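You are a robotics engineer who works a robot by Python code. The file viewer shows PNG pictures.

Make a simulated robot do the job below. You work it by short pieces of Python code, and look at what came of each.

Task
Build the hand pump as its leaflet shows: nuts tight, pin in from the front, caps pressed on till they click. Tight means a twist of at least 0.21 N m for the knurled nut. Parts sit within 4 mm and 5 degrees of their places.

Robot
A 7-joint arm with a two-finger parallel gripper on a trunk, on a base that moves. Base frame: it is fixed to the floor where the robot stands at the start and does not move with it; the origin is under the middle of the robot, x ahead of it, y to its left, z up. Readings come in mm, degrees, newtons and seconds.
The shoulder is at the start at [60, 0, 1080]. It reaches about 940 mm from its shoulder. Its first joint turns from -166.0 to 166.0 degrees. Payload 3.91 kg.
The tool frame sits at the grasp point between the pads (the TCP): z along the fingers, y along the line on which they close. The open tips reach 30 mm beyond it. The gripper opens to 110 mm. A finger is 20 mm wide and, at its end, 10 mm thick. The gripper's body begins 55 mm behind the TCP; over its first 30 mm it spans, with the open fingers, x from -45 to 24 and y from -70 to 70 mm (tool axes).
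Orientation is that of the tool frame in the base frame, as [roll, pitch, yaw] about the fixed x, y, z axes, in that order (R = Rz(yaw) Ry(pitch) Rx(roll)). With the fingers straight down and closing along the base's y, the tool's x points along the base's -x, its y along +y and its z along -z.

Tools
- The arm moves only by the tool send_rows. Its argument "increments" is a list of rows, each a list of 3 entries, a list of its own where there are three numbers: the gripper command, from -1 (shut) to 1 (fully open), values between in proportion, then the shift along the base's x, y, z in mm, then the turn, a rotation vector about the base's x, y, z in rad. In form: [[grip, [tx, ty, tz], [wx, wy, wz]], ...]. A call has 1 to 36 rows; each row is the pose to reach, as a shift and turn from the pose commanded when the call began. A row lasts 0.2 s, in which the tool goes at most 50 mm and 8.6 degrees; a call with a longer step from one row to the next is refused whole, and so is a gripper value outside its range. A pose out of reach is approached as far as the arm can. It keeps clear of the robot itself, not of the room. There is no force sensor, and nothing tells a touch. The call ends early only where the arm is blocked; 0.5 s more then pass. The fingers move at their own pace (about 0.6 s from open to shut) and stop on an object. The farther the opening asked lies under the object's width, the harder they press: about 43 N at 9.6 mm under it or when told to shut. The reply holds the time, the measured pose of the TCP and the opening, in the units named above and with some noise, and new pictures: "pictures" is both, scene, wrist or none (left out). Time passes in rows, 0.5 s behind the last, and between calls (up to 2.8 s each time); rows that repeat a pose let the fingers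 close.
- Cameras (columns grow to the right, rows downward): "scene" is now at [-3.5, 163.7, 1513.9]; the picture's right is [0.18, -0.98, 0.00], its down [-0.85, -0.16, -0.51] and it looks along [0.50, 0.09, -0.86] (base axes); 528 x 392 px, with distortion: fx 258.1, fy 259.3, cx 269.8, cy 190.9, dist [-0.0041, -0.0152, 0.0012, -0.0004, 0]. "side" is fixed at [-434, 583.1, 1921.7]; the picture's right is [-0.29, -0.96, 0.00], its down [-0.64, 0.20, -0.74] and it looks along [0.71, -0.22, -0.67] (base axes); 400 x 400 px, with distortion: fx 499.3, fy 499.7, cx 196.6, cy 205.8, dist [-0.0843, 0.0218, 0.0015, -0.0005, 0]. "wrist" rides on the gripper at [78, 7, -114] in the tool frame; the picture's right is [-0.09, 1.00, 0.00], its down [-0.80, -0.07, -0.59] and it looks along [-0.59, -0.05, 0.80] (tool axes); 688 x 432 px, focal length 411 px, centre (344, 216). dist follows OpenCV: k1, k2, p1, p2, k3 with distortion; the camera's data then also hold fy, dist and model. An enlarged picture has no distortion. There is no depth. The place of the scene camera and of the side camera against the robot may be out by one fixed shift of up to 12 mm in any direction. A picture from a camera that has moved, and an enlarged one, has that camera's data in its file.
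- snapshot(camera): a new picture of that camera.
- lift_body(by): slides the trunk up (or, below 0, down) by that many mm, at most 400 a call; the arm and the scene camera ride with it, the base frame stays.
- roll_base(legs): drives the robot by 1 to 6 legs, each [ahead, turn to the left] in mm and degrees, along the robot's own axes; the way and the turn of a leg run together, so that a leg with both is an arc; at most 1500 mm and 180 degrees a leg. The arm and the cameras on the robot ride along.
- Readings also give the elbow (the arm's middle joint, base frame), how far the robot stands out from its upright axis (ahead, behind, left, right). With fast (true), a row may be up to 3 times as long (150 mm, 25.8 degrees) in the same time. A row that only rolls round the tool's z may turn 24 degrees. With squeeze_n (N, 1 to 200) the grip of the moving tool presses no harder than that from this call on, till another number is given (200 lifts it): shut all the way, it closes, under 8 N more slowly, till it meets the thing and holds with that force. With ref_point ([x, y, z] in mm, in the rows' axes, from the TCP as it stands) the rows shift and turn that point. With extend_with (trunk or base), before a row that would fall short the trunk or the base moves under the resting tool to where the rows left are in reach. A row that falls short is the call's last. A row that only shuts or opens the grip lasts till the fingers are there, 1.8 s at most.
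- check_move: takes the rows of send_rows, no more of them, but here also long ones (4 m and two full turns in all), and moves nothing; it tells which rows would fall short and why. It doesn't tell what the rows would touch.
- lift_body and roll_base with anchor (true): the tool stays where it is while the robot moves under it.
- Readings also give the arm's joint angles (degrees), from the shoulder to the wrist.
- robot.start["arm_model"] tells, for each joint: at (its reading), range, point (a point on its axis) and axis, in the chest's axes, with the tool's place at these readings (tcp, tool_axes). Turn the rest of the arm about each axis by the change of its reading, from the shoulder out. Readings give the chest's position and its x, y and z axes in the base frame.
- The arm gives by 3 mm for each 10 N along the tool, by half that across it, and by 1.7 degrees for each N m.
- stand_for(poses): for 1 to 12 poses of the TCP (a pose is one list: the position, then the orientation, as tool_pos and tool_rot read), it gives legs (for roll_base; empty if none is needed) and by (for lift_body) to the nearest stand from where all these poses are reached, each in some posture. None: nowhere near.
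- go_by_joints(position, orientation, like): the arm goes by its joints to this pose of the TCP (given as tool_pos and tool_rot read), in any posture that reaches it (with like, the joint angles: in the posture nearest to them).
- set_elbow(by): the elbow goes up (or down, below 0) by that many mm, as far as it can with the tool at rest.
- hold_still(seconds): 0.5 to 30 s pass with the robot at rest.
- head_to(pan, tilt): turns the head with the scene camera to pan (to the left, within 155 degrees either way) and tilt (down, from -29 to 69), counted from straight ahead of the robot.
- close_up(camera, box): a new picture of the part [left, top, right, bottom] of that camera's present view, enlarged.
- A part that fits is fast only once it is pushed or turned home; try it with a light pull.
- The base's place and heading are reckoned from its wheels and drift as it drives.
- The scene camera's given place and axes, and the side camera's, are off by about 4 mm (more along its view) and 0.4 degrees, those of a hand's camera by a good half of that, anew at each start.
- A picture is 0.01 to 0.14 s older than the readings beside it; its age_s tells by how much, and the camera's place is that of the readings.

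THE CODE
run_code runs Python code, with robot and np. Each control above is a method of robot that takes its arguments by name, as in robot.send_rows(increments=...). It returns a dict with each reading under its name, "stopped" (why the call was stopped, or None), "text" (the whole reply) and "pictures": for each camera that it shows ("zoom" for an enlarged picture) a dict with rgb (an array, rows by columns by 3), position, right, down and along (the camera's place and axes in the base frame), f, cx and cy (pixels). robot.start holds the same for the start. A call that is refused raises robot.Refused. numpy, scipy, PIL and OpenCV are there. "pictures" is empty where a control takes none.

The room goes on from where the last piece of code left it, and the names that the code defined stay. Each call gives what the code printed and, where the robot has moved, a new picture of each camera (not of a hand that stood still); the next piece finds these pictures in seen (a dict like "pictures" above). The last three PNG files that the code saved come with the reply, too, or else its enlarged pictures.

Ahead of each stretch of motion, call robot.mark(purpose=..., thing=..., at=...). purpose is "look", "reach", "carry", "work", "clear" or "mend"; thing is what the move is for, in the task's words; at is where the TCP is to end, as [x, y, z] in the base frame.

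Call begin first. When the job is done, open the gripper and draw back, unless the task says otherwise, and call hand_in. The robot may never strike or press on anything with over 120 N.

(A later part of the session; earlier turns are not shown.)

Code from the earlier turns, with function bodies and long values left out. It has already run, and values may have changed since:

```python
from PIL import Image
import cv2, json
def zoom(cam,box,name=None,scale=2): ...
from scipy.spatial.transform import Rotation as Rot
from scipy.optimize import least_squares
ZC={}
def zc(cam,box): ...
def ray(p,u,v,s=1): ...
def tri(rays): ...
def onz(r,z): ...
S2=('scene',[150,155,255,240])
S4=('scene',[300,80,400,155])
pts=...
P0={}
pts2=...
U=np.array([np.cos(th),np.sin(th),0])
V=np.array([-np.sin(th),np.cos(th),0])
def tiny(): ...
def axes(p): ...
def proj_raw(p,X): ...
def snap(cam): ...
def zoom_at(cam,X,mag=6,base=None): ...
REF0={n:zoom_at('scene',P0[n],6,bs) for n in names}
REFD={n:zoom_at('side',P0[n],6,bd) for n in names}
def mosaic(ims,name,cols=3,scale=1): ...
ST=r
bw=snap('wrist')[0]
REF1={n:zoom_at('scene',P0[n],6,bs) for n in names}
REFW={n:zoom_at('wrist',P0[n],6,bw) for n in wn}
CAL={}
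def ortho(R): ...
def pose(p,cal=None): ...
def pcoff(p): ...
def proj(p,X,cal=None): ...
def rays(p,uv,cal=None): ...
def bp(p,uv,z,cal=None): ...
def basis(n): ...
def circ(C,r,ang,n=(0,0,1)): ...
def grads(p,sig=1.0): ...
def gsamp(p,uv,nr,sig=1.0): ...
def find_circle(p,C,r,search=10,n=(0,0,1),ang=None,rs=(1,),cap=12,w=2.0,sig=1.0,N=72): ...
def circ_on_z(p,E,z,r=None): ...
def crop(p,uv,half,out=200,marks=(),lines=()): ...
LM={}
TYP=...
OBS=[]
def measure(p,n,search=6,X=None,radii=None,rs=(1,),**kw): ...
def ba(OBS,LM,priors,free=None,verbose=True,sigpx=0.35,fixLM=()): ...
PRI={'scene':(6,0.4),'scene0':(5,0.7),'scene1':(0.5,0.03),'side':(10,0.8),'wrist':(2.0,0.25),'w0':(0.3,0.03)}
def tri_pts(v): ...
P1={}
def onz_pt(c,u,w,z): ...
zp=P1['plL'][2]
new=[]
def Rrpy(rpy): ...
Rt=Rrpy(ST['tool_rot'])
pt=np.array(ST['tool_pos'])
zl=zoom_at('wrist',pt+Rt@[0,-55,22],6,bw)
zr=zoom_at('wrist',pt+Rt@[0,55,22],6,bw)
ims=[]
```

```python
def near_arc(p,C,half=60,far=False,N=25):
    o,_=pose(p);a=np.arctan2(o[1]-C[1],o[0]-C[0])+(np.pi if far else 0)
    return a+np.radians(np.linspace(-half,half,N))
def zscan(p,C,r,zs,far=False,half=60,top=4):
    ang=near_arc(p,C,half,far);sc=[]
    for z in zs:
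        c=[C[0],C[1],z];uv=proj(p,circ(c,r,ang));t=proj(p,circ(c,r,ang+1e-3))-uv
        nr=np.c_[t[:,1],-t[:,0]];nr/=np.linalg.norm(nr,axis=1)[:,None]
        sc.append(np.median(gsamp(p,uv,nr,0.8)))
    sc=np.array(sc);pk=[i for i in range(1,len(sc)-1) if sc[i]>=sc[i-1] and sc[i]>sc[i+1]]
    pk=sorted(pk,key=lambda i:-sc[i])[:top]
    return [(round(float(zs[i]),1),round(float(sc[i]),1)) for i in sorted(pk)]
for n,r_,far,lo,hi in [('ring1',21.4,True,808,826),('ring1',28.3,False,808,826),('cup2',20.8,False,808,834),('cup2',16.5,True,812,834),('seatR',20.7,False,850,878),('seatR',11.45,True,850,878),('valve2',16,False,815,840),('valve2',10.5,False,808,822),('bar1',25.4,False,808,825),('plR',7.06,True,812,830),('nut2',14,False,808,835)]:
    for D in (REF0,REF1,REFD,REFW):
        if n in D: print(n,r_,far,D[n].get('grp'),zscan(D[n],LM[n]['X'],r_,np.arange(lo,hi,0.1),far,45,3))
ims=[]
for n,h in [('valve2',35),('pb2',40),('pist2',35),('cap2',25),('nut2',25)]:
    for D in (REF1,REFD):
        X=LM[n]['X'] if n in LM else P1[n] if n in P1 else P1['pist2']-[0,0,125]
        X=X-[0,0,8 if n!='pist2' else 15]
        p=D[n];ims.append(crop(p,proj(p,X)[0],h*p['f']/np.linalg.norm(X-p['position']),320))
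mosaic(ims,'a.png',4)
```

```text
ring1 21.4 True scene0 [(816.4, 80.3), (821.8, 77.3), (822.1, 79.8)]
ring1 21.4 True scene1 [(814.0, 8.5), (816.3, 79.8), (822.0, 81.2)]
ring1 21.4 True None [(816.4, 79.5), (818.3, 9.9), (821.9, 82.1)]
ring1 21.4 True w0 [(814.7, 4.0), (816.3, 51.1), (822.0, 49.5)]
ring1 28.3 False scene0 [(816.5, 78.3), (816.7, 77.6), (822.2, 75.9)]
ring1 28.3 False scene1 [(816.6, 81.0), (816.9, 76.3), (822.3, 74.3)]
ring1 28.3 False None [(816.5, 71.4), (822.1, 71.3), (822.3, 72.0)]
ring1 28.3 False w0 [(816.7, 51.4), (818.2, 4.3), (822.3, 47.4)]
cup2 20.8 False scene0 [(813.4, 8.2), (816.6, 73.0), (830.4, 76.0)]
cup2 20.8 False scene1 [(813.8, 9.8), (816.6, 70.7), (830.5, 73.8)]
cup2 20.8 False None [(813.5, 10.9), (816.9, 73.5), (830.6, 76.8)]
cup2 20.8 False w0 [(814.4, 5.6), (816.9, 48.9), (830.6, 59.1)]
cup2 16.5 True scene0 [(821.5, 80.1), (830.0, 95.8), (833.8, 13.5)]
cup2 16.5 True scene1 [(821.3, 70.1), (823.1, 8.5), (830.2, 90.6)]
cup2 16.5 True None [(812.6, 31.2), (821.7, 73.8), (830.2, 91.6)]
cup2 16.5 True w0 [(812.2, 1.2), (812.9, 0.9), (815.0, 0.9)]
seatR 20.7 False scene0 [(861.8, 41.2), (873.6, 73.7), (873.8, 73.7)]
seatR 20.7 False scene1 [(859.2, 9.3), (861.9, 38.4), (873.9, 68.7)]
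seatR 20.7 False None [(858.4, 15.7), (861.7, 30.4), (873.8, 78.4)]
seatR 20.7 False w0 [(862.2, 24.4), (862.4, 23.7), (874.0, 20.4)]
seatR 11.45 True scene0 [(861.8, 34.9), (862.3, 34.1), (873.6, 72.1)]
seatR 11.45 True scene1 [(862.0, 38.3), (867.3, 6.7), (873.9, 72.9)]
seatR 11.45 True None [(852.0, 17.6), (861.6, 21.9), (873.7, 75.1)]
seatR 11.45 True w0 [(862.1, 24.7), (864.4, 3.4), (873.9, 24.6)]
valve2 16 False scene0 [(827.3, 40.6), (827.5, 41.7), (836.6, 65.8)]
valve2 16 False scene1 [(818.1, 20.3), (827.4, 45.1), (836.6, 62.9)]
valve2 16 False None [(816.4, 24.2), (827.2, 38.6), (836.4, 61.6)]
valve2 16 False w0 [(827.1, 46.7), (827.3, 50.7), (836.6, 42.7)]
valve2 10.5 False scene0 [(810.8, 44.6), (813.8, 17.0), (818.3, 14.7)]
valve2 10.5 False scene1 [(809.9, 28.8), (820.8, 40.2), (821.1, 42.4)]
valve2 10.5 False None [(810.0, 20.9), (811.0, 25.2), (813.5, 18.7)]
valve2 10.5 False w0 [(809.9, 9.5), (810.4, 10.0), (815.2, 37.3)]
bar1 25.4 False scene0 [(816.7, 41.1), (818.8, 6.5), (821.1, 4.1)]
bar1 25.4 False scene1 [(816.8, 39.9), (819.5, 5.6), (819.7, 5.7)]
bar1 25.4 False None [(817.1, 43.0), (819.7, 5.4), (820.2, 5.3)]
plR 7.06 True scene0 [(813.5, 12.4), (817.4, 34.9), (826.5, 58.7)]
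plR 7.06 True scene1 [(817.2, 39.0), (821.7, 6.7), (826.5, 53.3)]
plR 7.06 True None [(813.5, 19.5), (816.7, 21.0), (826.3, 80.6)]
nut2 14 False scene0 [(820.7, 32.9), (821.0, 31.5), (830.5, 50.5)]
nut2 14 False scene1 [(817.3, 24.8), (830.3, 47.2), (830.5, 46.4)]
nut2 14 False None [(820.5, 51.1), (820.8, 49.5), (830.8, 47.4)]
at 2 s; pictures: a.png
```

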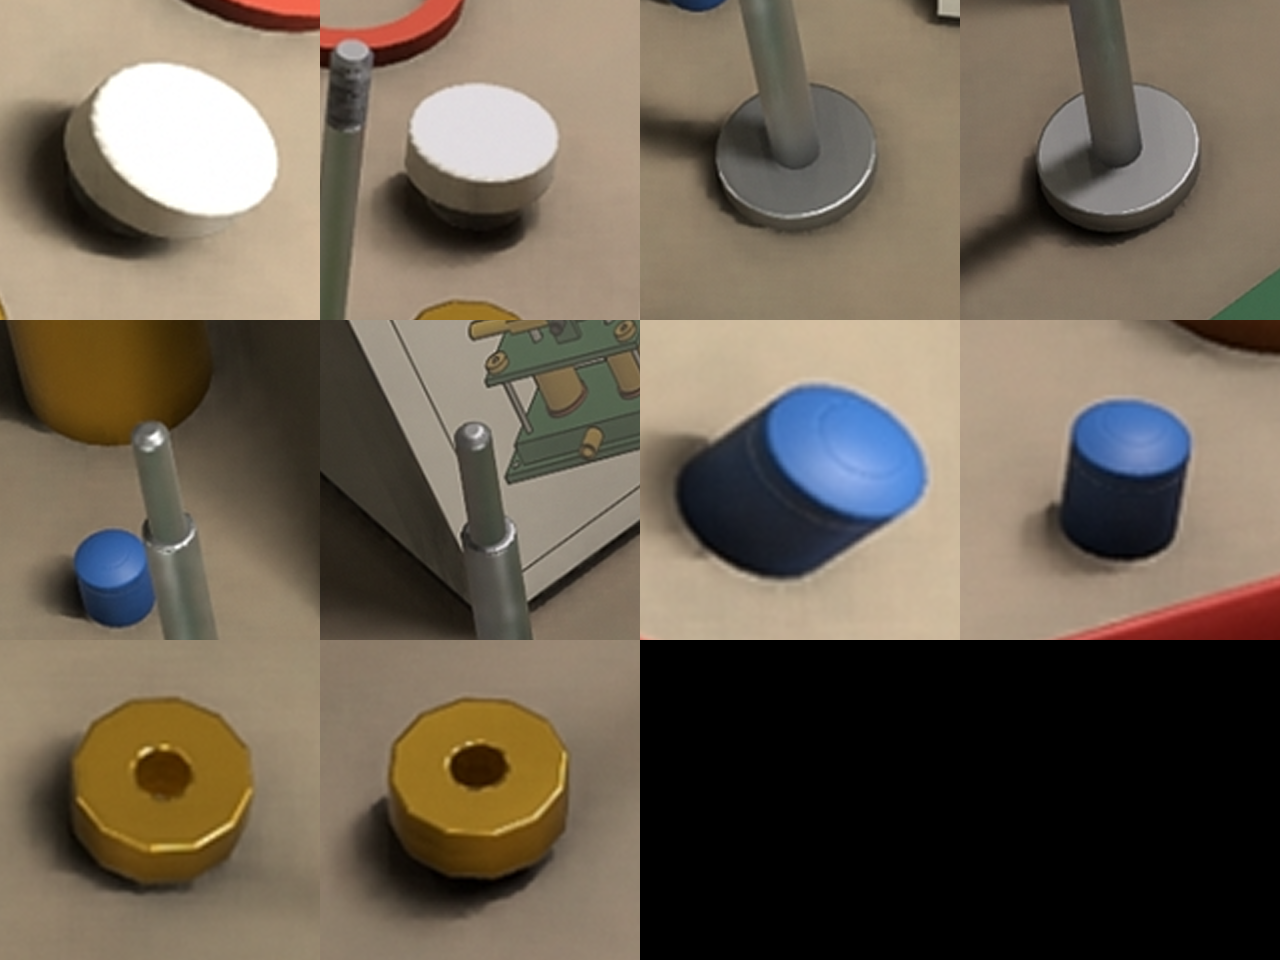

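```python
from scipy.spatial.transform import Slerp
d=LM['studBL']['X']+LM['studFL']['X']-LM['studBR']['X']-LM['studFR']['X']
th=np.arctan2(d[1],d[0])-np.pi/2;print(np.degrees(th))
U=np.array([np.cos(th),np.sin(th),0]);V=np.array([-np.sin(th),np.cos(th),0]);Z=np.array([0,0,1.])
def uvz(X): X=np.array(X,float);return np.array([X@U,X@V,X[2]])
def W(u,v,z): return u*U+v*V+z*Z
def atz(X,z): return np.array([X[0],X[1],z],float)
def RY(psi,tilt=0):
    # fingers down; tool x (camera side) at psi deg from U; tilt>0 leans the wrist toward the camera side
    a=th+np.radians(psi);x=np.array([np.cos(a),np.sin(a),0]);z=-Z;y=np.cross(z,x)
    R=np.c_[x,y,z];return R@Rot.from_euler('y',-tilt,degrees=True).as_matrix()
def psi_of(R): return (np.degrees(np.arctan2(R[1,0],R[0,0])-th))%360
def rpy(R): return Rot.from_matrix(R).as_euler('xyz',degrees=True)
def G(w): return float(np.clip(w/55-1,-1,1))
CMD=dict(p=np.array(ST['tool_pos'],float)+[0.3,-0.5,0.2],R=Rrpy(ST['tool_rot']),g=1.0)
LOG=[]
def plan(wps,acc=500.,start=None):
    # wps: dicts p,R,g(optional), r (corner radius), v (speed limit on the way to it)
    S=start or CMD
    P=[S['p']];Rr=[S['R']];Gs=[S['g']];rad=[0];vl=[0]
    for w in wps:
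        P.append(np.array(w['p'],float));Rr.append(w.get('R',Rr[-1]));Gs.append(w.get('g',Gs[-1]));rad.append(w.get('r',40));vl.append(w.get('v',230))
    n=len(P)-1;K=200
    s=np.linspace(0,n,n*K+1);idx=np.minimum(s.astype(int),n-1);fr=s-idx
    P=np.array(P);L=np.linalg.norm(np.diff(P,axis=0),axis=1)+1e-9
    X=P[idx]+(P[idx+1]-P[idx])*fr[:,None]
    for i in range(1,n):
        a=min(rad[i]/L[i-1],0.5 if i>1 else 0.9);b=min(rad[i]/L[i],0.5 if i<n-1 else 0.9)
        if a<=0 or b<=0: continue
        m=(s>=i-a)&(s<=i+b);t=np.where(s[m]<i,0.5*(s[m]-(i-a))/a,0.5+0.5*(s[m]-i)/b)[:,None]
        A=P[i]+(P[i-1]-P[i])*a;B=P[i]+(P[i+1]-P[i])*b
        X[m]=(1-t)**2*A+2*t*(1-t)*P[i]+t**2*B
    RR=Slerp(np.arange(n+1),Rot.from_matrix(np.array(Rr)))(s);g=np.interp(s,np.arange(n+1),Gs)
    dl=np.linalg.norm(np.diff(X,axis=0),axis=1);da=np.degrees((RR[1:]*RR[:-1].inv()).magnitude())
    ds=np.maximum(np.maximum(dl,da*230/41.),1e-6)
    vm=np.minimum(np.array(vl)[idx[:-1]+1]*ds/np.maximum(dl,1e-9),230)
    v=np.r_[0,np.minimum(vm[1:],vm[:-1]),0]
    for i in range(len(ds)): v[i+1]=min(v[i+1],np.sqrt(v[i]**2+2*acc*ds[i]))
    for i in range(len(ds)-1,-1,-1): v[i]=min(v[i],np.sqrt(v[i+1]**2+2*acc*ds[i]))
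    T=np.r_[0,np.cumsum(2*ds/(v[1:]+v[:-1]))];N=max(1,int(np.ceil(T[-1]/0.2)))
    si=np.interp(np.linspace(0,T[-1],N+1)[1:],T,s)
    Xs=np.stack([np.interp(si,s,X[:,k]) for k in range(3)],1)
    Rs=Slerp(np.arange(n+1),Rot.from_matrix(np.array(Rr)))(np.clip(si,0,n)).as_matrix()
    return [(float(np.interp(a,s,g)),x,R) for a,x,R in zip(si,Xs,Rs)]
def rows_of(seq):
    return [[float(g),[float(a) for a in x-CMD['p']],[float(a) for a in Rot.from_matrix(R@CMD['R'].T).as_rotvec()]] for g,x,R in seq]
def run(seq,pictures='none',quiet=False,**kw):
    global ST
    while seq:
        part,seq=seq[:36],seq[36:]
        r=robot.send_rows(increments=rows_of(part),pictures=pictures,**kw);ST=r
        CMD.update(g=part[-1][0],p=part[-1][1].copy(),R=part[-1][2].copy())
        e=np.array(r['tool_pos'])-CMD['p'];er=np.degrees(Rot.from_matrix(Rrpy(r['tool_rot'])@CMD['R'].T).as_rotvec())
        LOG.append(dict(cmd=dict(CMD),r={k:v for k,v in r.items() if k!='pictures'}))
        if not quiet or r['stopped']: print('rows',len(part),'t',r['t'],'uvz',uvz(r['tool_pos']),'err',uvz(e),uvz(er),'w',r['gripper_width'],'j',r['joint angles'],'chest',r['chest position'][2])
        if r['stopped']: print('STOPPED',r['text']);raise RuntimeError('stopped')
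    return r
def go(wps,tail=(),acc=500.,**kw):
    seq=plan(wps,acc)
    for g in tail: seq.append((g,seq[-1][1],seq[-1][2]))
    return run(seq,**kw)
def mark(purpose,thing,at): robot.mark(purpose=purpose,thing=thing,at=[round(float(a),1) for a in at])
def chk(p,R):
    r=robot.check_move(increments=rows_of([(1,np.array(p,float),R)]));return r['text']
print(RY(90,15))
for n,X,R in [('valve1',atz(LM['valve1']['X'],859),RY(270)),('ring2',atz(LM['ring2']['X'],847),RY(180)),('bar2',atz(LM['bar2']['X'],905),RY(90,15)),('cup1',atz(LM['cup1']['X'],850),RY(270,15)),('lever',W(805,-370,850),RY(270)),('pin',W(600,-540,875),RY(180)),('plate',W(470,265,880),RY(90))]:
    print(n,chk(X,R))
tiny()
```

```text
24.034861530302702
[[-0.39  0.91  0.11]
 [ 0.88  0.41 -0.24]
 [-0.26  0.   -0.97]]
valve1 every row is in reach
ring2 every row is in reach
bar2 every row is in reach
cup1 every row is in reach
lever every row is in reach
pin every row is in reach
plate every row is in reach
at 2 s; pictures: scene, wrist, side, t.png
```

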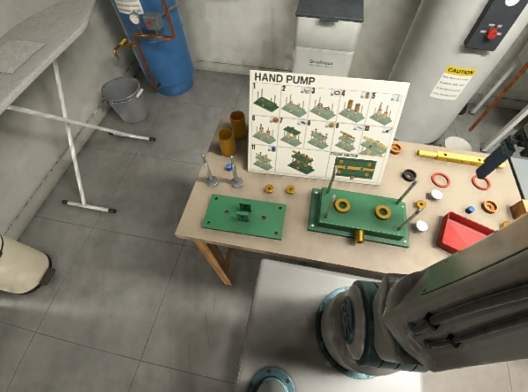

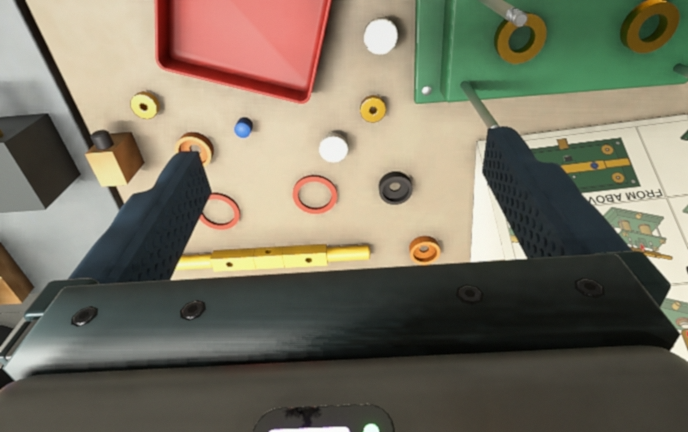

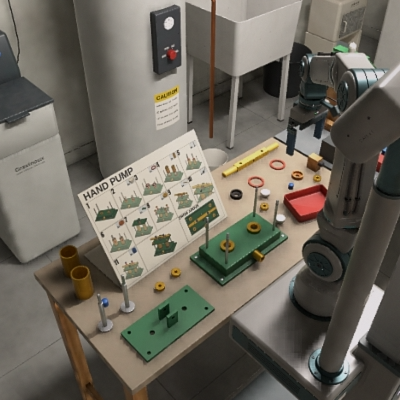

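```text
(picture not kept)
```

```python
X=LM['valve1']['X']
mark('reach','valve',atz(X,859))
r=go([dict(p=atz(X,960),R=RY(270),g=G(56)),dict(p=atz(X,900))],pictures='wrist')
NG=[0]
def wshot(X,mag=4):
    global bw
    bw=snap('wrist')[0]
    if mag==1:
        bw['grp']=GRP();return bw
    z=zoom_at('wrist',X,mag,bw);z['grp']=GRP();return z
def GRP(): return 'w%d'%len(LOG)
def camtool(r,p):
    Rt=Rrpy(r['tool_rot']);return Rt.T@(p['position']-np.array(r['tool_pos'])),np.degrees(Rot.from_matrix((ortho(axes(p))@Rt)@RM0.T).as_rotvec())
RM0=ortho(np.array([[-0.0879,0.9961,0.001],[-0.8006,-0.0701,-0.5951],[-0.5928,-0.0532,0.8036]]))
print(camtool(r,r['pictures']['wrist']),r['pictures']['wrist']['position'],snap('wrist')[0]['position'])
print(r['text'])
```

```text
rows 15 t 5.5 uvz [ 525.41 -235.08  900.1 ] err [-0.67 -0.61  0.1 ] [0.1  0.2  0.07] w 56.1 j [13.9, 26.1, -22.3, 132.1, 22.8, 25.5, -144.9] chest 1080.2
(array([  78.9 ,    5.54, -113.02]), array([-0.19, -0.12, -0.09])) [ 603.2  -75.  1013. ] [ 603.2  -75.  1013. ]
t: 5.5
tool_pos: [575.6, -0.7, 900.1]
tool_rot: [179.8, 0.1, -65.9]
gripper_width: 56.1
joint angles: [13.9, 26.1, -22.3, 132.1, 22.8, 25.5, -144.9]
elbow: [413.9, 81.6, 1402.4]
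joints allow a turn about the tool's z of: [360.0, -110.0]
trunk travel left (down, up): [-525.0, 85.0]
robot x, y, heading: [160.1, 31.9, 24.1]
stands out: [422.0, 250.0, 258.0, 305.0]
chest position: [160.2, 35.6, 1080.2]
chest axes: [[0.9128, 0.4083, 0.0], [-0.4083, 0.9128, 0.0001], [0.0001, 0.0, 1.0]]
head pan, tilt: [10.6, 59.3]
at 6 s; pictures: scene, wrist, side
```

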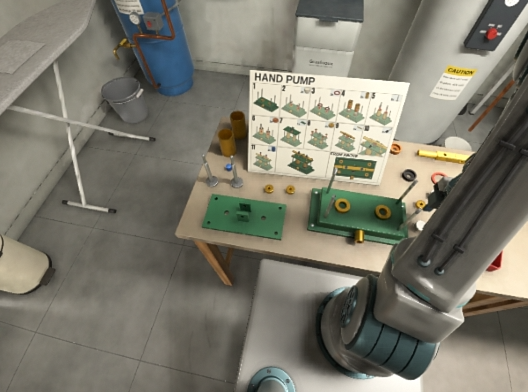

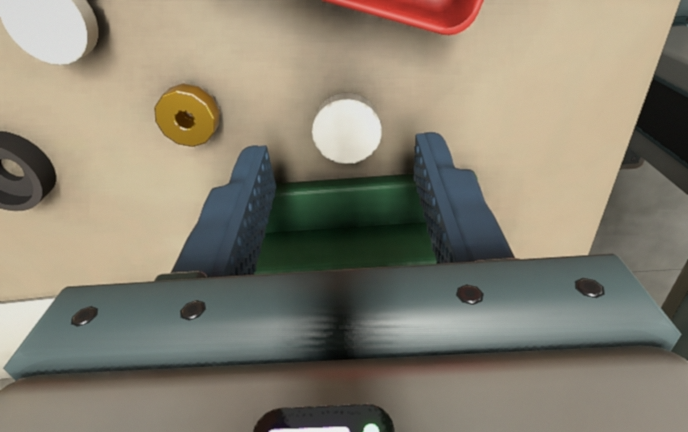

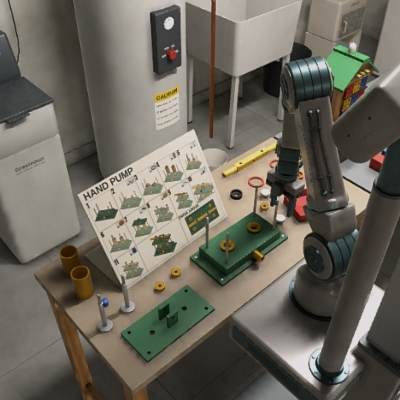

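```python
def wmeas(n,mag=4,search=30,add=True,sig=None,**kw):
    z=wshot(LM[n]['X'],mag);o=measure(z,n,search,**kw)
    if o is None: print('no',n);return None
    print(n,'d uv',uvz(o['C']-LM[n]['X'])[:2],'r',np.round(o['r'],2),'score %.2f frac %.2f'%(o['score'],o['frac']))
    if add:
        if sig: o['sig']=sig
        OBS.append(o);PRI.setdefault(GRP(),(0.2,0.02))
    return o
def ov(o,out=330,k=1.5):
    h=np.abs(o['E']-o['uv']).max()*k
    return crop(o['p'],o['uv'],h,out,[(o['E'],(255,0,255))])
os_=[wmeas('valve1',sig=0.2),wmeas('nut3',sig=0.15),wmeas('valve2',sig=0.3)]
mosaic([ov(o) for o in os_],'a.png',3)
```

```text
valve1 d uv [-0.43  1.28] r [16.04] score 0.59 frac 1.00
nut3 d uv [-0.43  1.21] r [4.38] score 0.55 frac 0.89
valve2 d uv [-0.54  1.18] r [16.01] score 0.35 frac 0.61
at 6 s; pictures: a.png
```

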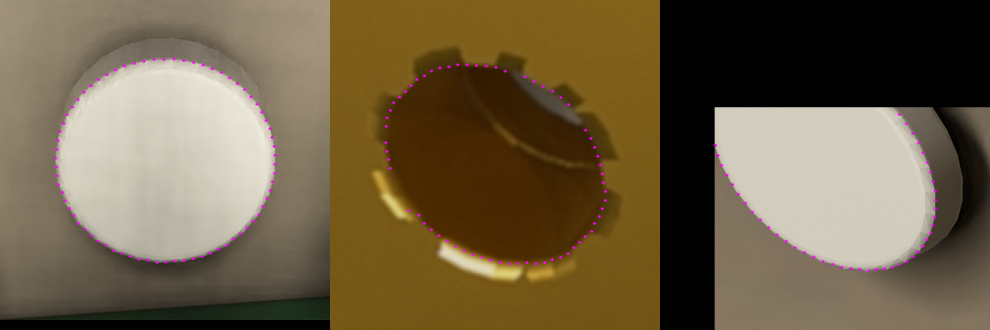

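```python
s=ba(OBS,LM,PRI)
for n in ['valve1','seatL','seatR','ring1','studFR','bar1']: print(n,uvz(LM[n]['X']))
CT=np.array([78.3,6.5,-114.0])
def tool_from_cam(p):
    # tool pose from the (reported) hand camera pose and its nominal mount
    Rt=ortho(axes(p)).T@RM0
    return np.array(p['position'])-Rt@CT,Rt
bw['grp']=GRP()
pt,Rt=tool_from_cam(bw);print(uvz(pt),uvz(CMD['p']),uvz(np.degrees(Rot.from_matrix(Rt@CMD['R'].T).as_rotvec())))
zl=wshot(pt+Rt@[0,-28,22],6);zr=wshot(pt+Rt@[0,28,22],6)
ims=[]
for z,sg in((zl,-1),(zr,1)):
    im=z['rgb'].copy();im=(255*(im/255.)**0.6).astype(np.uint8)
    for q in [(10,28,30),(-10,28,30),(10,38,30),(10,28,20),(-10,28,20),(0,28,30)]:
        uv=proj(z,pt+Rt@(np.array(q)*[1,sg,1]))[0];cv2.circle(im,(int(uv[0]),int(uv[1])),3,(255,0,0),-1)
    ims.append(im)
mosaic(ims,'a.png',2)
```

```text
rms 0.26508691650192967
scene [-2.57 -1.81  1.81] [-0.22  0.18  0.02]
scene0 [-2.82 -1.39  0.79] [-0.01 -0.29 -0.45]
scene1 [0.01 0.   0.  ] [-0.  0.  0.]
side [-10.84  -5.78  -0.12] [ 0.09 -0.26 -0.37]
wrist [-0.08 -1.3  -0.81] [-0.07 -0.05  0.25]
w0 [ 0.   -0.02 -0.  ] [-0. -0.  0.]
w1 [-0.   -0.   -0.01] [-0.  0.  0.]
valve1 [ 525.22 -234.02  836.75]
seatL [528.7   -2.72 873.88]
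seatR [ 528.67 -113.49  873.88]
ring1 [ 710.99 -321.84  822.12]
studFR [ 488.45 -156.78  981.09]
bar1 [698.3  380.76 901.99]
[ 526.03 -236.03  898.85] [ 526.08 -234.46  900.  ] [-0.08  0.37  0.07]
at 6 s; pictures: a.png
```

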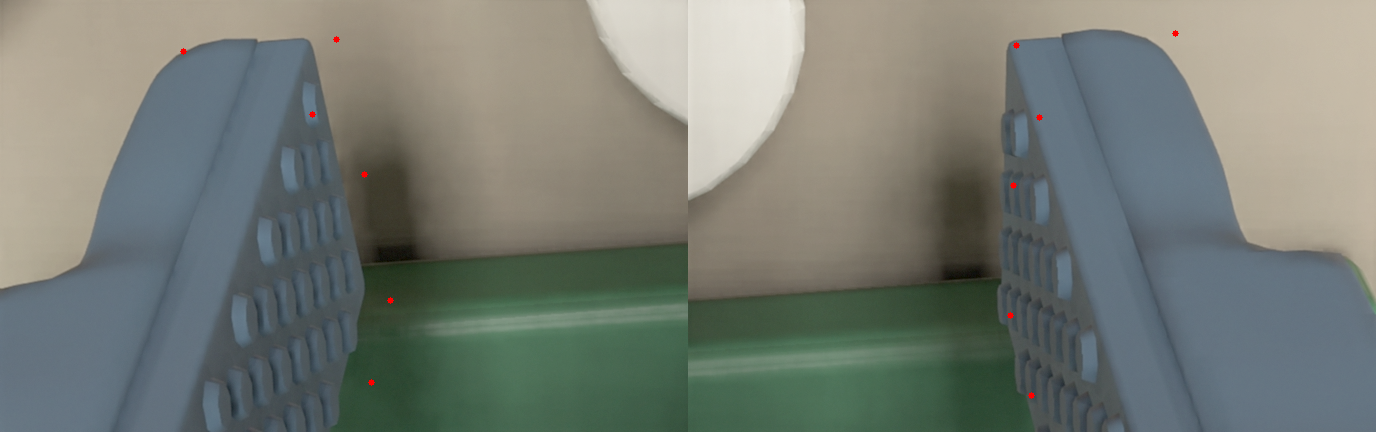

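```python
AM=robot.start['arm_model']
def FK(q):
    T=np.eye(4)
    for a0,a,pnt,ax in zip(AM['at'],q,AM['point'],AM['axis']):
        R=Rot.from_rotvec(np.radians(a-a0)*np.array(ax)/np.linalg.norm(ax)).as_matrix();M=np.eye(4);M[:3,:3]=R;M[:3,3]=np.array(pnt)-R@pnt;T=T@M
    return T[:3,:3]@AM['tcp']+T[:3,3],T[:3,:3]@np.array(AM['tool_axes']).T
def FKb(r):
    p,R=FK(r['joint angles']);C=np.array(r['chest axes']).T
    return C@p+r['chest position'],C@R
print(uvz(FKb(ST)[0]),uvz(LOG[0]['r']['tool_pos']))
print(seen['wrist']['position'],seen['wrist']['along'].tolist(),bw['along'].tolist())
r=robot.hold_still(seconds=0.5);p=snap('wrist')[0]
print(r['tool_pos'],r['tool_rot'],r['joint angles'],r['chest position'],p['position'],p['along'].tolist(),uvz(FKb(r)[0]))
tiny()
```

```text
[ 525.28 -233.52  899.64] [ 525.41 -235.08  900.1 ]
[ 603.2  -75.  1013. ] [-0.1978, 0.5597, -0.8048] [-0.1978, 0.5597, -0.8048]
[575.6, -0.7, 900.3] [179.8, 0.1, -65.9] [13.9, 26.1, -22.3, 132.1, 22.7, 25.5, -144.9] [160.2, 35.6, 1080.2] [ 603.1  -75.  1013.2] [-0.1975, 0.5597, -0.8048] [ 525.17 -233.61  899.66]
at 6 s; pictures: scene, wrist, side, t.png
```

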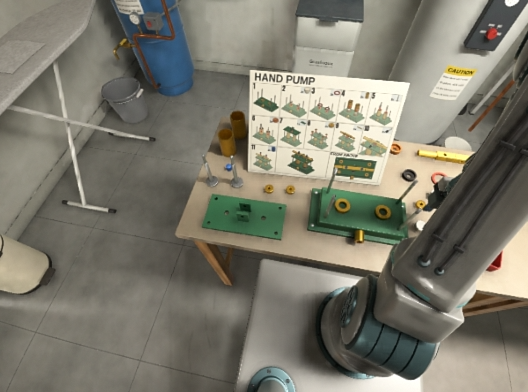

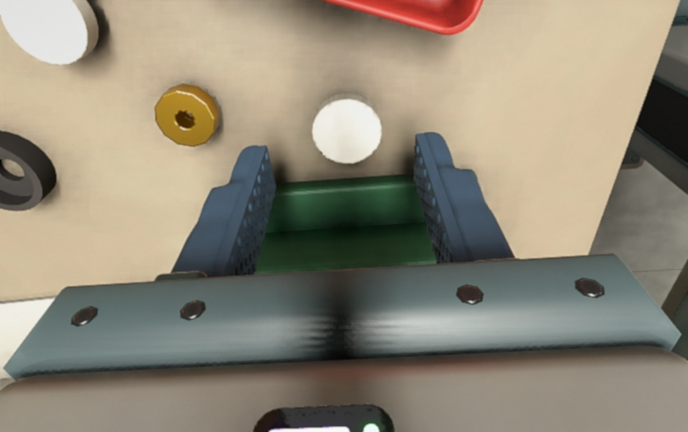

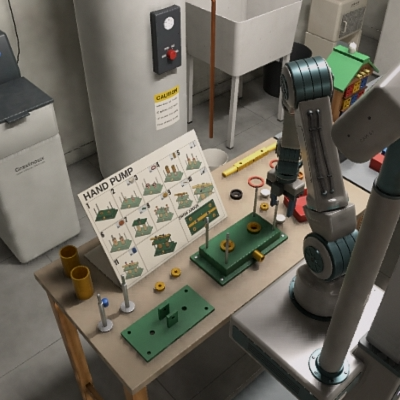

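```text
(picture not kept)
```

```python
o_,R_=pose(bw);tip=pt+Rt@[0,-1.08,30];QTIP=R_@(tip-o_);print(QTIP)
def tool(p=None):
    if p is None: p=snap('wrist')[0];p['grp']=GRP()
    o_,R_=pose(p);Rt=ortho(axes(p)).T@RM0
    return o_+R_.T@QTIP-30*Rt[:,2],Rt
def bias():
    pt,Rt=tool();return CMD['p']-pt,CMD['R']@Rt.T
def show_tool():
    pt,Rt=tool();print('tool',uvz(pt),'cmd-tool',uvz(CMD['p']-pt),'rot err',uvz(np.degrees(Rot.from_matrix(Rt@CMD['R'].T).as_rotvec())));return pt,Rt
show_tool()
b,_=bias();X=LM['valve1']['X']
mark('reach','valve',atz(X,859))
r=go([dict(p=atz(X,858.5)+b,v=100)],tail=[-1],squeeze_n=15)
pt,Rt=show_tool()
z=wshot(X,3);o=measure(z,'valve1',20);print(uvz(o['C']),o['r'],Rt.T@(o['C']-pt))
Image.fromarray(z['rgb']).save('a.png')
```

```text
[ -0.48 -20.97 163.38]
tool [ 527.06 -236.    899.04] cmd-tool [-0.99  1.54  0.96] rot err [-0.08  0.36  0.05]
rows 5 t 9.3 uvz [ 524.05 -232.72  858.5 ] err [-0.18 -0.24 -0.96] [0.1  0.2  0.07] w 31.1 j [19.1, 31.7, -16.1, 132.5, 26.6, 18.9, -148.4] chest 1080.2
tool [ 525.19 -233.64  858.42] cmd-tool [-0.95  1.16  1.04] rot err [-0.03  0.32  0.12]
[ 525.24 -233.22  836.75] [np.float64(16.138532280492036)] [-0.43 -0.18 21.66]
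at 9 s; pictures: scene, wrist, side, a.png
```

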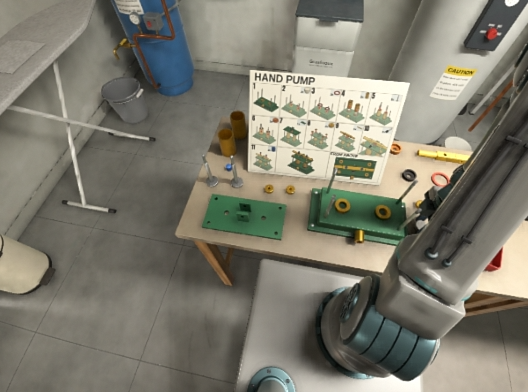

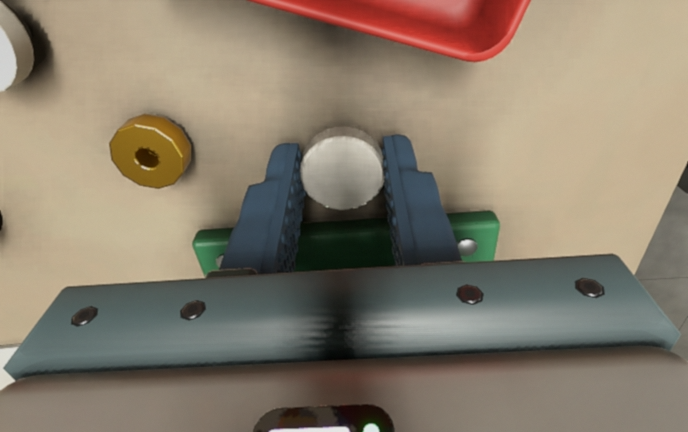

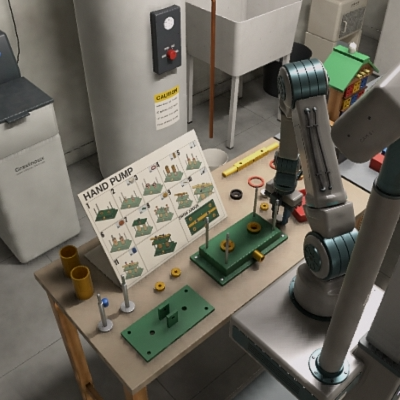

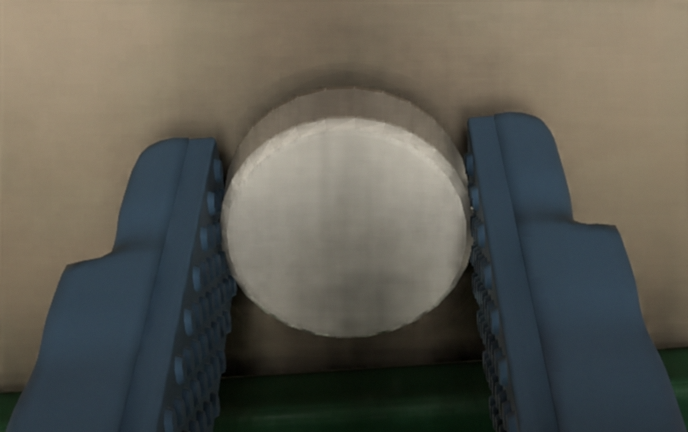

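```python
o2=wmeas('nut3',sig=0.15)
mosaic([ov(o),ov(o2)],'a.png',2)
```

```text
nut3 d uv [-0.26  0.74] r [4.36] score 0.58 frac 0.92
at 9 s; pictures: a.png
```

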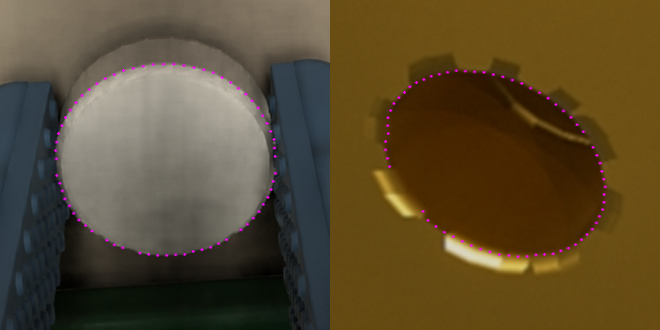

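```python
o['sig']=0.25;OBS.append(o)
s=ba(OBS,LM,PRI)
for n in ['valve1','seatL','seatR','ring1','studFR','bar1']: print(n,uvz(LM[n]['X']))
pt,Rt=show_tool()
o=measure(z,'valve1',6);HELD=Rt.T@(o['C']-pt);print(HELD,o['r'])
for ob in OBS[-5:]: print(ob['n'],ob['res'])
tiny()
```

```text
rms 0.2828504870151873
scene [-2.91 -1.41  1.54] [-0.24  0.18  0.02]
scene0 [-2.61 -1.24  0.75] [-0.   -0.28 -0.45]
scene1 [0.01 0.   0.  ] [-0.  0.  0.]
side [-10.74  -5.25  -0.87] [ 0.07 -0.26 -0.38]
wrist [-0.03 -1.64 -1.04] [-0.04 -0.05  0.24]
w0 [ 0.01 -0.03  0.01] [-0.  0.  0.]
w1 [0.09 0.21 0.1 ] [ 0.01 -0.    0.  ]
w2 [-0.09 -0.21 -0.11] [-0.01  0.   -0.  ]
valve1 [ 525.09 -233.91  836.66]
seatL [528.58  -2.54 873.78]
seatR [ 528.54 -113.36  873.78]
ring1 [ 710.91 -321.8   822.09]
studFR [ 488.24 -156.66  981.03]
bar1 [698.27 381.08 902.02]
tool [ 525.18 -234.21  858.4 ] cmd-tool [-0.95  1.74  1.06] rot err [-0.03  0.32  0.12]
[-0.47 -0.18 21.74] [np.float64(16.149139349295215)]
valve1 [-0.12  0.13]
nut3 [0.49 0.46]
valve2 [-0.08  0.35]
nut3 [-0.72 -0.38]
valve1 [ 0.56 -0.59]
at 9 s; pictures: t.png
```

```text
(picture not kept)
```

```python
for k in PRI:
    if k[0]=='w' and k!='wrist': PRI[k]=(0.4,0.05)
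def wmeas(n,mag=4,search=30,add=True,sig=None,**kw):
    z=wshot(LM[n]['X'],mag);o=measure(z,n,search,**kw)
    if o is None: print('no',n);return None
    print(n,'d uv',uvz(o['C']-LM[n]['X'])[:2],'r',np.round(o['r'],2),'score %.2f frac %.2f'%(o['score'],o['frac']))
    if add:
        if sig: o['sig']=sig
        OBS.append(o);PRI.setdefault(GRP(),(0.4,0.05))
    return o
b=CMD['p']-pt
S=LM['seatR']['X'];zpl=873.8+9.8+HELD[2]   # TCP height with the head on the seat
tgt=atz(S,zpl)-RY(270)@[HELD[0],HELD[1],0]+b
mark('carry','valve',tgt)
r=go([dict(p=atz(CMD['p'],1040),r=45),dict(p=atz(tgt,1040),r=45),dict(p=tgt+[0,0,17])])
pt,Rt=show_tool()
z=wshot(S+[0,0,10],3);Image.fromarray(z['rgb']).save('a.png')
```

```text
rows 11 t 11.9 uvz [ 526.47 -113.13  923.2 ] err [-0.94 -1.04 -0.2 ] [-0.    0.    0.07] w 31.1 j [-2.6, 17.0, -18.8, 140.6, 13.5, 23.9, -117.8] chest 1080.0
tool [ 526.02 -113.86  921.54] cmd-tool [1.38 1.76 1.86] rot err [0.02 0.15 0.07]
at 12 s; pictures: scene, wrist, side, a.png
```

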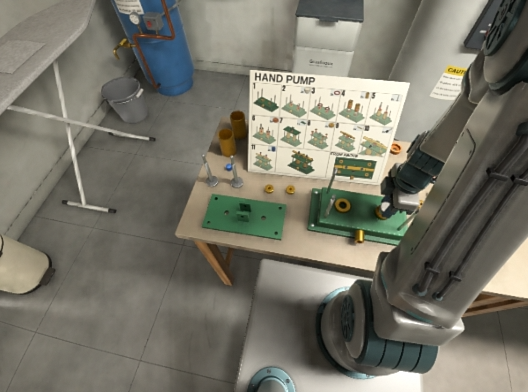

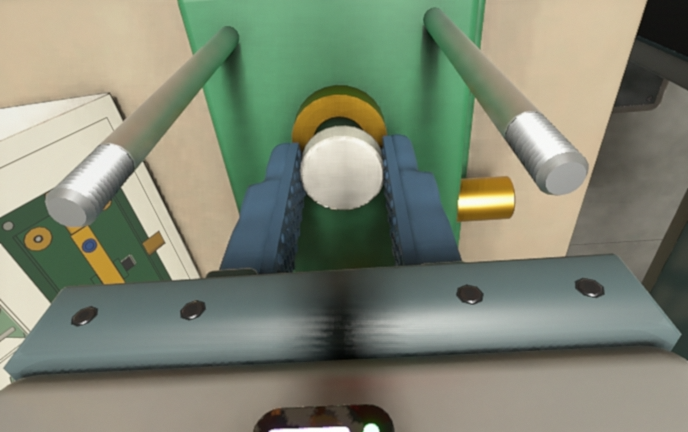

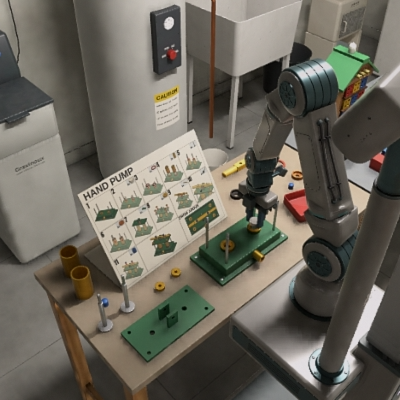

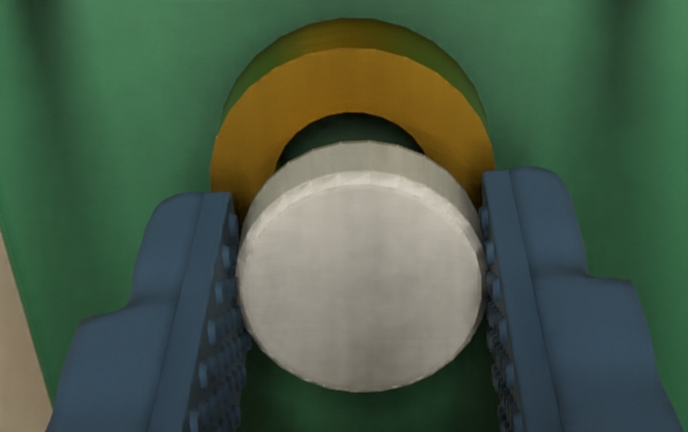

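```python
def arcs_fit(p,X,specs,search=25,n=(0,0,1),w=2.0,sig=1.0):
    # specs: list of (radius, dz, angles); common xy centre, known radii. returns centre and edge points
    X=np.array(X,float)
    for it,(se,ww) in enumerate([(search,w),(2,w)]):
        st=1.0 if se<=14 else 2.0
        g=np.arange(-se,se+.1,st);off=np.stack(np.meshgrid(g,g),-1).reshape(-1,2)
        UV=[];NR=[];ID=[]
        for i,(r_,dz,ang) in enumerate(specs):
            C=X+np.array(n)*dz;uv=proj(p,circ(C,r_,ang,n));t=proj(p,circ(C,r_,ang+1e-3,n))-uv
            nr=np.c_[t[:,1],-t[:,0]];nr/=np.linalg.norm(nr,axis=1)[:,None];UV.append(uv);NR.append(nr);ID+=[i]*len(uv)
        UV=np.vstack(UV);NR=np.vstack(NR);ID=np.array(ID)
        Gm=gsamp(p,UV[None]+off[:,None],NR[None],max(sig,st*0.8));sc=(Gm/(Gm+12)).mean(1);o=off[sc.argmax()]
        ts=np.arange(-ww,ww+.01,0.25);Gm=gsamp(p,(UV+o)[:,None]+NR[:,None]*ts[None,:,None],NR[:,None],sig)
        j=Gm.argmax(1);gm=Gm.max(1);ok=(j>0)&(j<len(ts)-1)&(gm>1.5)
        Wt=np.clip(Gm-0.8*gm[:,None],0,None);tt=(Wt*ts).sum(1)/(Wt.sum(1)+1e-9)
        E=(UV+o+NR*tt[:,None])[ok];ID=ID[ok]
        o_,d_=rays(p,E);nn=np.array(n,float);a_,b_=basis(n)
        dzs=np.array([specs[i][1] for i in ID]);rr=np.array([specs[i][0] for i in ID])
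        Q=o_+d_*((((X-o_)@nn)+dzs)/(d_@nn))[:,None]-X;Q=np.c_[Q@a_,Q@b_]
        s=least_squares(lambda x:np.linalg.norm(Q-x,axis=1)-rr,bp_plane(p,proj(p,X)[0]+o,X,nn,a_,b_),loss='cauchy',f_scale=0.1)
        X=X+s.x[0]*a_+s.x[1]*b_
    return dict(p=p,C=X,E=E,uv=proj(p,X)[0],rms=float(np.median(np.abs(s.fun))),score=sc.max(),frac=ok.mean())
def bp_plane(p,uv,X,nn,a_,b_):
    o_,d_=rays(p,uv);q=o_+d_[0]*((X-o_)@nn)/(d_[0]@nn)-X;return np.array([q@a_,q@b_])
FULL=np.linspace(0,2*np.pi,60,endpoint=False)
def addobs(o,n,sig=0.06):
    o['n']=n;o['sig']=sig;OBS.append(o);PRI.setdefault(o['p']['grp'],(0.4,0.05))
    print(n,'d',uvz(o['C']-LM[n]['X'])[:2],'rms %.2f score %.2f frac %.2f'%(o['rms'],o['score'],o['frac']))
def stud_obs(n,search=60,mag=3):
    zz=wshot(LM[n]['X'],mag);o=arcs_fit(zz,LM[n]['X'],[(3.0,0,FULL),(4.0,-1.0,near_arc(zz,LM[n]['X'],60,far=True))],search);return o
oS=arcs_fit(z,S,[(20.7,0,near_arc(z,S,80)),(11.45,0,near_arc(z,S,50)),(20.7,-12,near_arc(z,S,50))]);addobs(oS,'seatR')
oa=stud_obs('studFR');addobs(oa,'studFR');ob=stud_obs('studBR');addobs(ob,'studBR')
oV=arcs_fit(z,pt+Rt@HELD,[(16.05,0,FULL),(16.05,-9.6,near_arc(z,S,50))],10)
print('valve-seat',uvz(oV['C']-oS['C']),Rt.T@(oV['C']-pt))
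mosaic([ov(o) for o in (oS,oa,ob,oV)],'a.png',4)
```

```text
seatR d [-1.11 -1.17] rms 0.08 score 0.66 frac 1.00
studFR d [-0.71 -1.41] rms 0.05 score 0.31 frac 0.75
studBR d [-1.6  -1.51] rms 0.05 score 0.46 frac 0.85
valve-seat [-1.31  1.37 26.02] [-0.68 -0.16 21.74]
at 12 s; pictures: a.png
```

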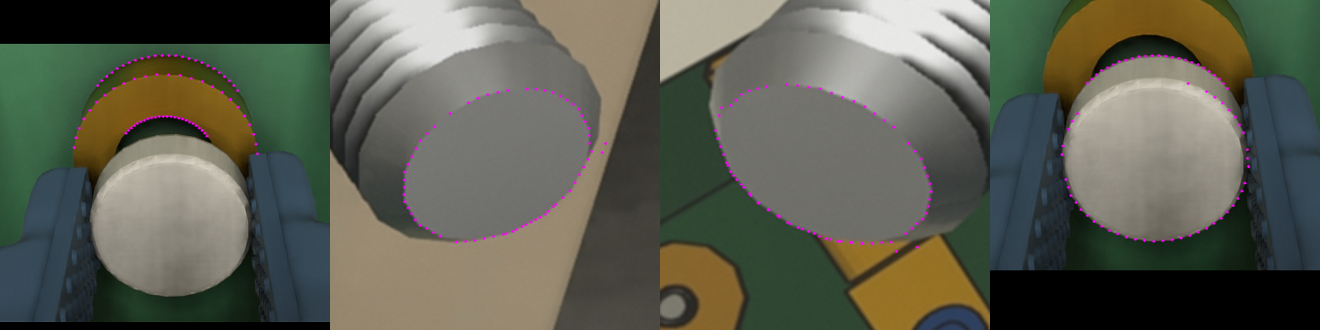

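```python
for k in PRI:
    if k[0]=='w' and k!='wrist': PRI[k]=(0.8,0.12)
def addobs(o,n,sig=0.06):
    o['n']=n;o['sig']=sig;OBS.append(o);PRI.setdefault(o['p']['grp'],(0.8,0.12))
    print(n,'d',uvz(o['C']-LM[n]['X'])[:2],'rms %.2f score %.2f frac %.2f'%(o['rms'],o['score'],o['frac']))
s=ba(OBS,LM,PRI)
for n in ['valve1','seatL','seatR','ring1','studFR','bar1']: print(n,uvz(LM[n]['X']))
pt,Rt=show_tool()
S=LM['seatR']['X']
oV=arcs_fit(z,pt+Rt@HELD,[(16.05,0,FULL),(16.05,-9.6,near_arc(z,S,50))],5)
print('valve-seat',uvz(oV['C']-S),Rt.T@(oV['C']-pt),[o['res'] for o in OBS[-3:]])
tiny()
```

```text
rms 0.26418989361429046
scene [-2.07 -0.98  1.86] [-0.23  0.21  0.08]
scene0 [-2.48 -1.62  0.97] [-0.01 -0.28 -0.45]
scene1 [0.01 0.01 0.  ] [-0.  0.  0.]
side [-9.2  -5.17  0.35] [ 0.08 -0.21 -0.33]
wrist [-0.34 -1.29 -0.89] [-0.09 -0.1   0.29]
w0 [ 0.02 -0.33  0.15] [0.02 0.   0.01]
w1 [ 0.27 -0.04  0.11] [-0.   -0.03  0.01]
w2 [ 0.2  -0.52 -0.49] [-0.03  0.    0.01]
w3 [-0.57  0.72  0.08] [-0.   -0.    0.04]
valve1 [ 524.98 -234.06  836.69]
seatL [528.17  -2.85 873.81]
seatR [ 528.28 -113.59  873.81]
ring1 [ 710.73 -321.63  822.11]
studFR [ 488.12 -156.91  980.9 ]
bar1 [697.28 380.6  901.92]
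tool [ 526.86 -113.07  921.91] cmd-tool [0.55 0.97 1.48] rot err [0.02 0.15 0.07]
valve-seat [-1.33  1.22 26.37] [-0.68 -0.15 21.74] [array([ 0.07, -0.06]), array([-0.08, -0.06]), array([-0.03,  0.17])]
at 12 s; pictures: t.png
```

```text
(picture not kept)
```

```python
d=S-oV['C'];p0=CMD['p'].copy()
tgt=p0+[d[0],d[1],-16.5]
mark('carry','valve',tgt)
r=go([dict(p=atz(tgt,p0[2]-2),v=15,r=1),dict(p=tgt,v=30)])
pt,Rt=show_tool()
z=wshot(S+[0,0,10],3)
oV=arcs_fit(z,pt+Rt@HELD,[(16.05,0,FULL),(16.05,-9.6,near_arc(z,S,50))],10)
oS=arcs_fit(z,S,[(20.7,0,near_arc(z,S,60)),(20.7,-12,near_arc(z,S,50))]);addobs(oS,'seatR')
print('valve-seat',uvz(oV['C']-oS['C']),Rt.T@(oV['C']-pt))
oa=stud_obs('studFR');addobs(oa,'studFR');ob=stud_obs('studBR');addobs(ob,'studBR')
mosaic([ov(o) for o in (oS,oa,ob,oV)],'a.png',4)
```

```text
rows 4 t 13.0 uvz [ 528.88 -114.1   907.3 ] err [ 0.15 -0.79  0.4 ] [-0.    0.    0.07] w 31.1 j [-2.2, 20.0, -18.7, 140.5, 17.6, 21.4, -121.9] chest 1079.8
tool [ 528.28 -114.48  905.95] cmd-tool [0.45 1.16 0.95] rot err [-0.13  0.09  0.08]
seatR d [-0.48  0.16] rms 0.04 score 0.62 frac 0.96
valve-seat [ 0.64 -0.4  10.41] [-0.69 -0.19 21.74]
studFR d [-0.7   0.57] rms 0.02 score 0.33 frac 0.79
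studBR d [-0.46  0.59] rms 0.02 score 0.36 frac 0.58
at 13 s; pictures: scene, wrist, side, a.png
```

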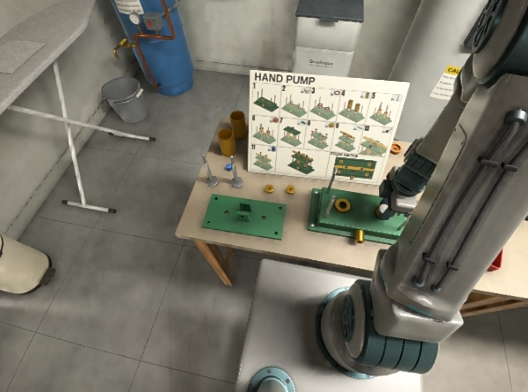

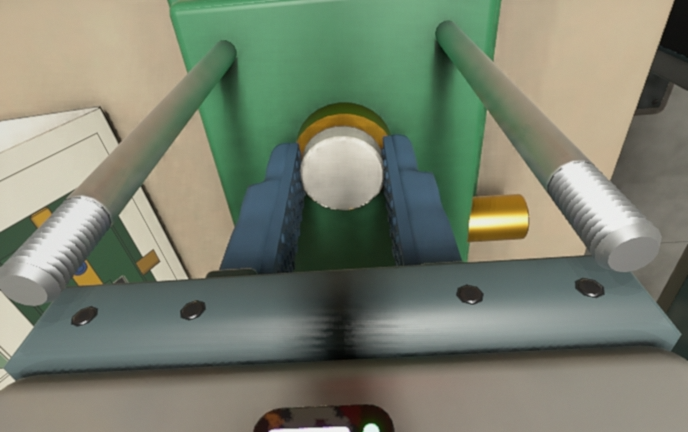

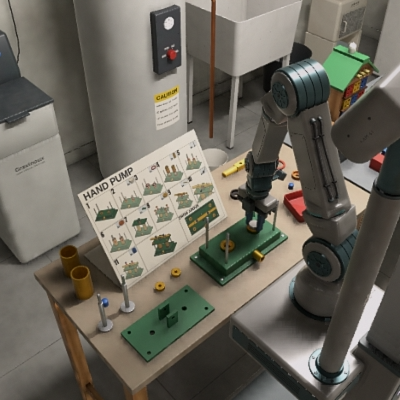

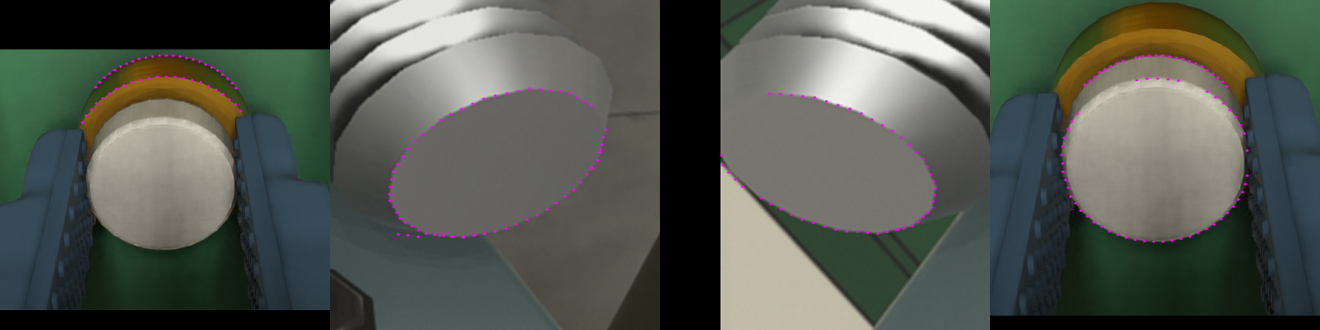

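```python
def release(w,**kw):
    return [(G(w),CMD['p'].copy(),CMD['R'].copy())]
def seq_from(first,wps,acc=500.):
    g,p,R=first[-1];return first+plan(wps,acc,start=dict(g=g,p=p,R=R))
OBS=[o for o in OBS]
B0=W(0,1.0,1.1)
X=LM['valve2']['X'];tgt=atz(X,858.5)+B0
mark('clear','valve',atz(CMD['p'],1030))
run(release(44),quiet=True)
mark('reach','valve',tgt)
r=go([dict(p=atz(CMD['p'],1045),r=45),dict(p=atz(tgt,1000),R=RY(195),g=G(52),r=60),dict(p=atz(tgt,900),R=RY(180)),dict(p=tgt,v=100)],tail=[-1],squeeze_n=15)
pt,Rt=show_tool()
z=wshot(X,3)
oV=arcs_fit(z,X,[(16.05,0,FULL),(16.05,-9.6,near_arc(z,X,50))],20);HELD=Rt.T@(oV['C']-pt);print(uvz(oV['C']-X),HELD)
zs=zoom_at('side',S,6);zs2=zoom_at('scene',S,6)
mosaic([ov(oV,400),zs,zs2],'a.png',3)
```

```text
rows 20 t 19.6 uvz [ 640.88 -290.18  858.2 ] err [ 0.44 -0.45 -1.4 ] [-0.1  -0.    0.07] w 30.7 j [7.3, 45.4, -31.7, 107.9, 37.6, 37.3, -62.2] chest 1079.4
tool [ 641.31 -291.73  858.85] cmd-tool [-0.88  2.    0.75] rot err [-0.23  0.02  0.2 ]
[-0.01 -1.27  0.  ] [ 0.88 -0.18 22.16]
at 20 s; pictures: scene, wrist, side, a.png
```

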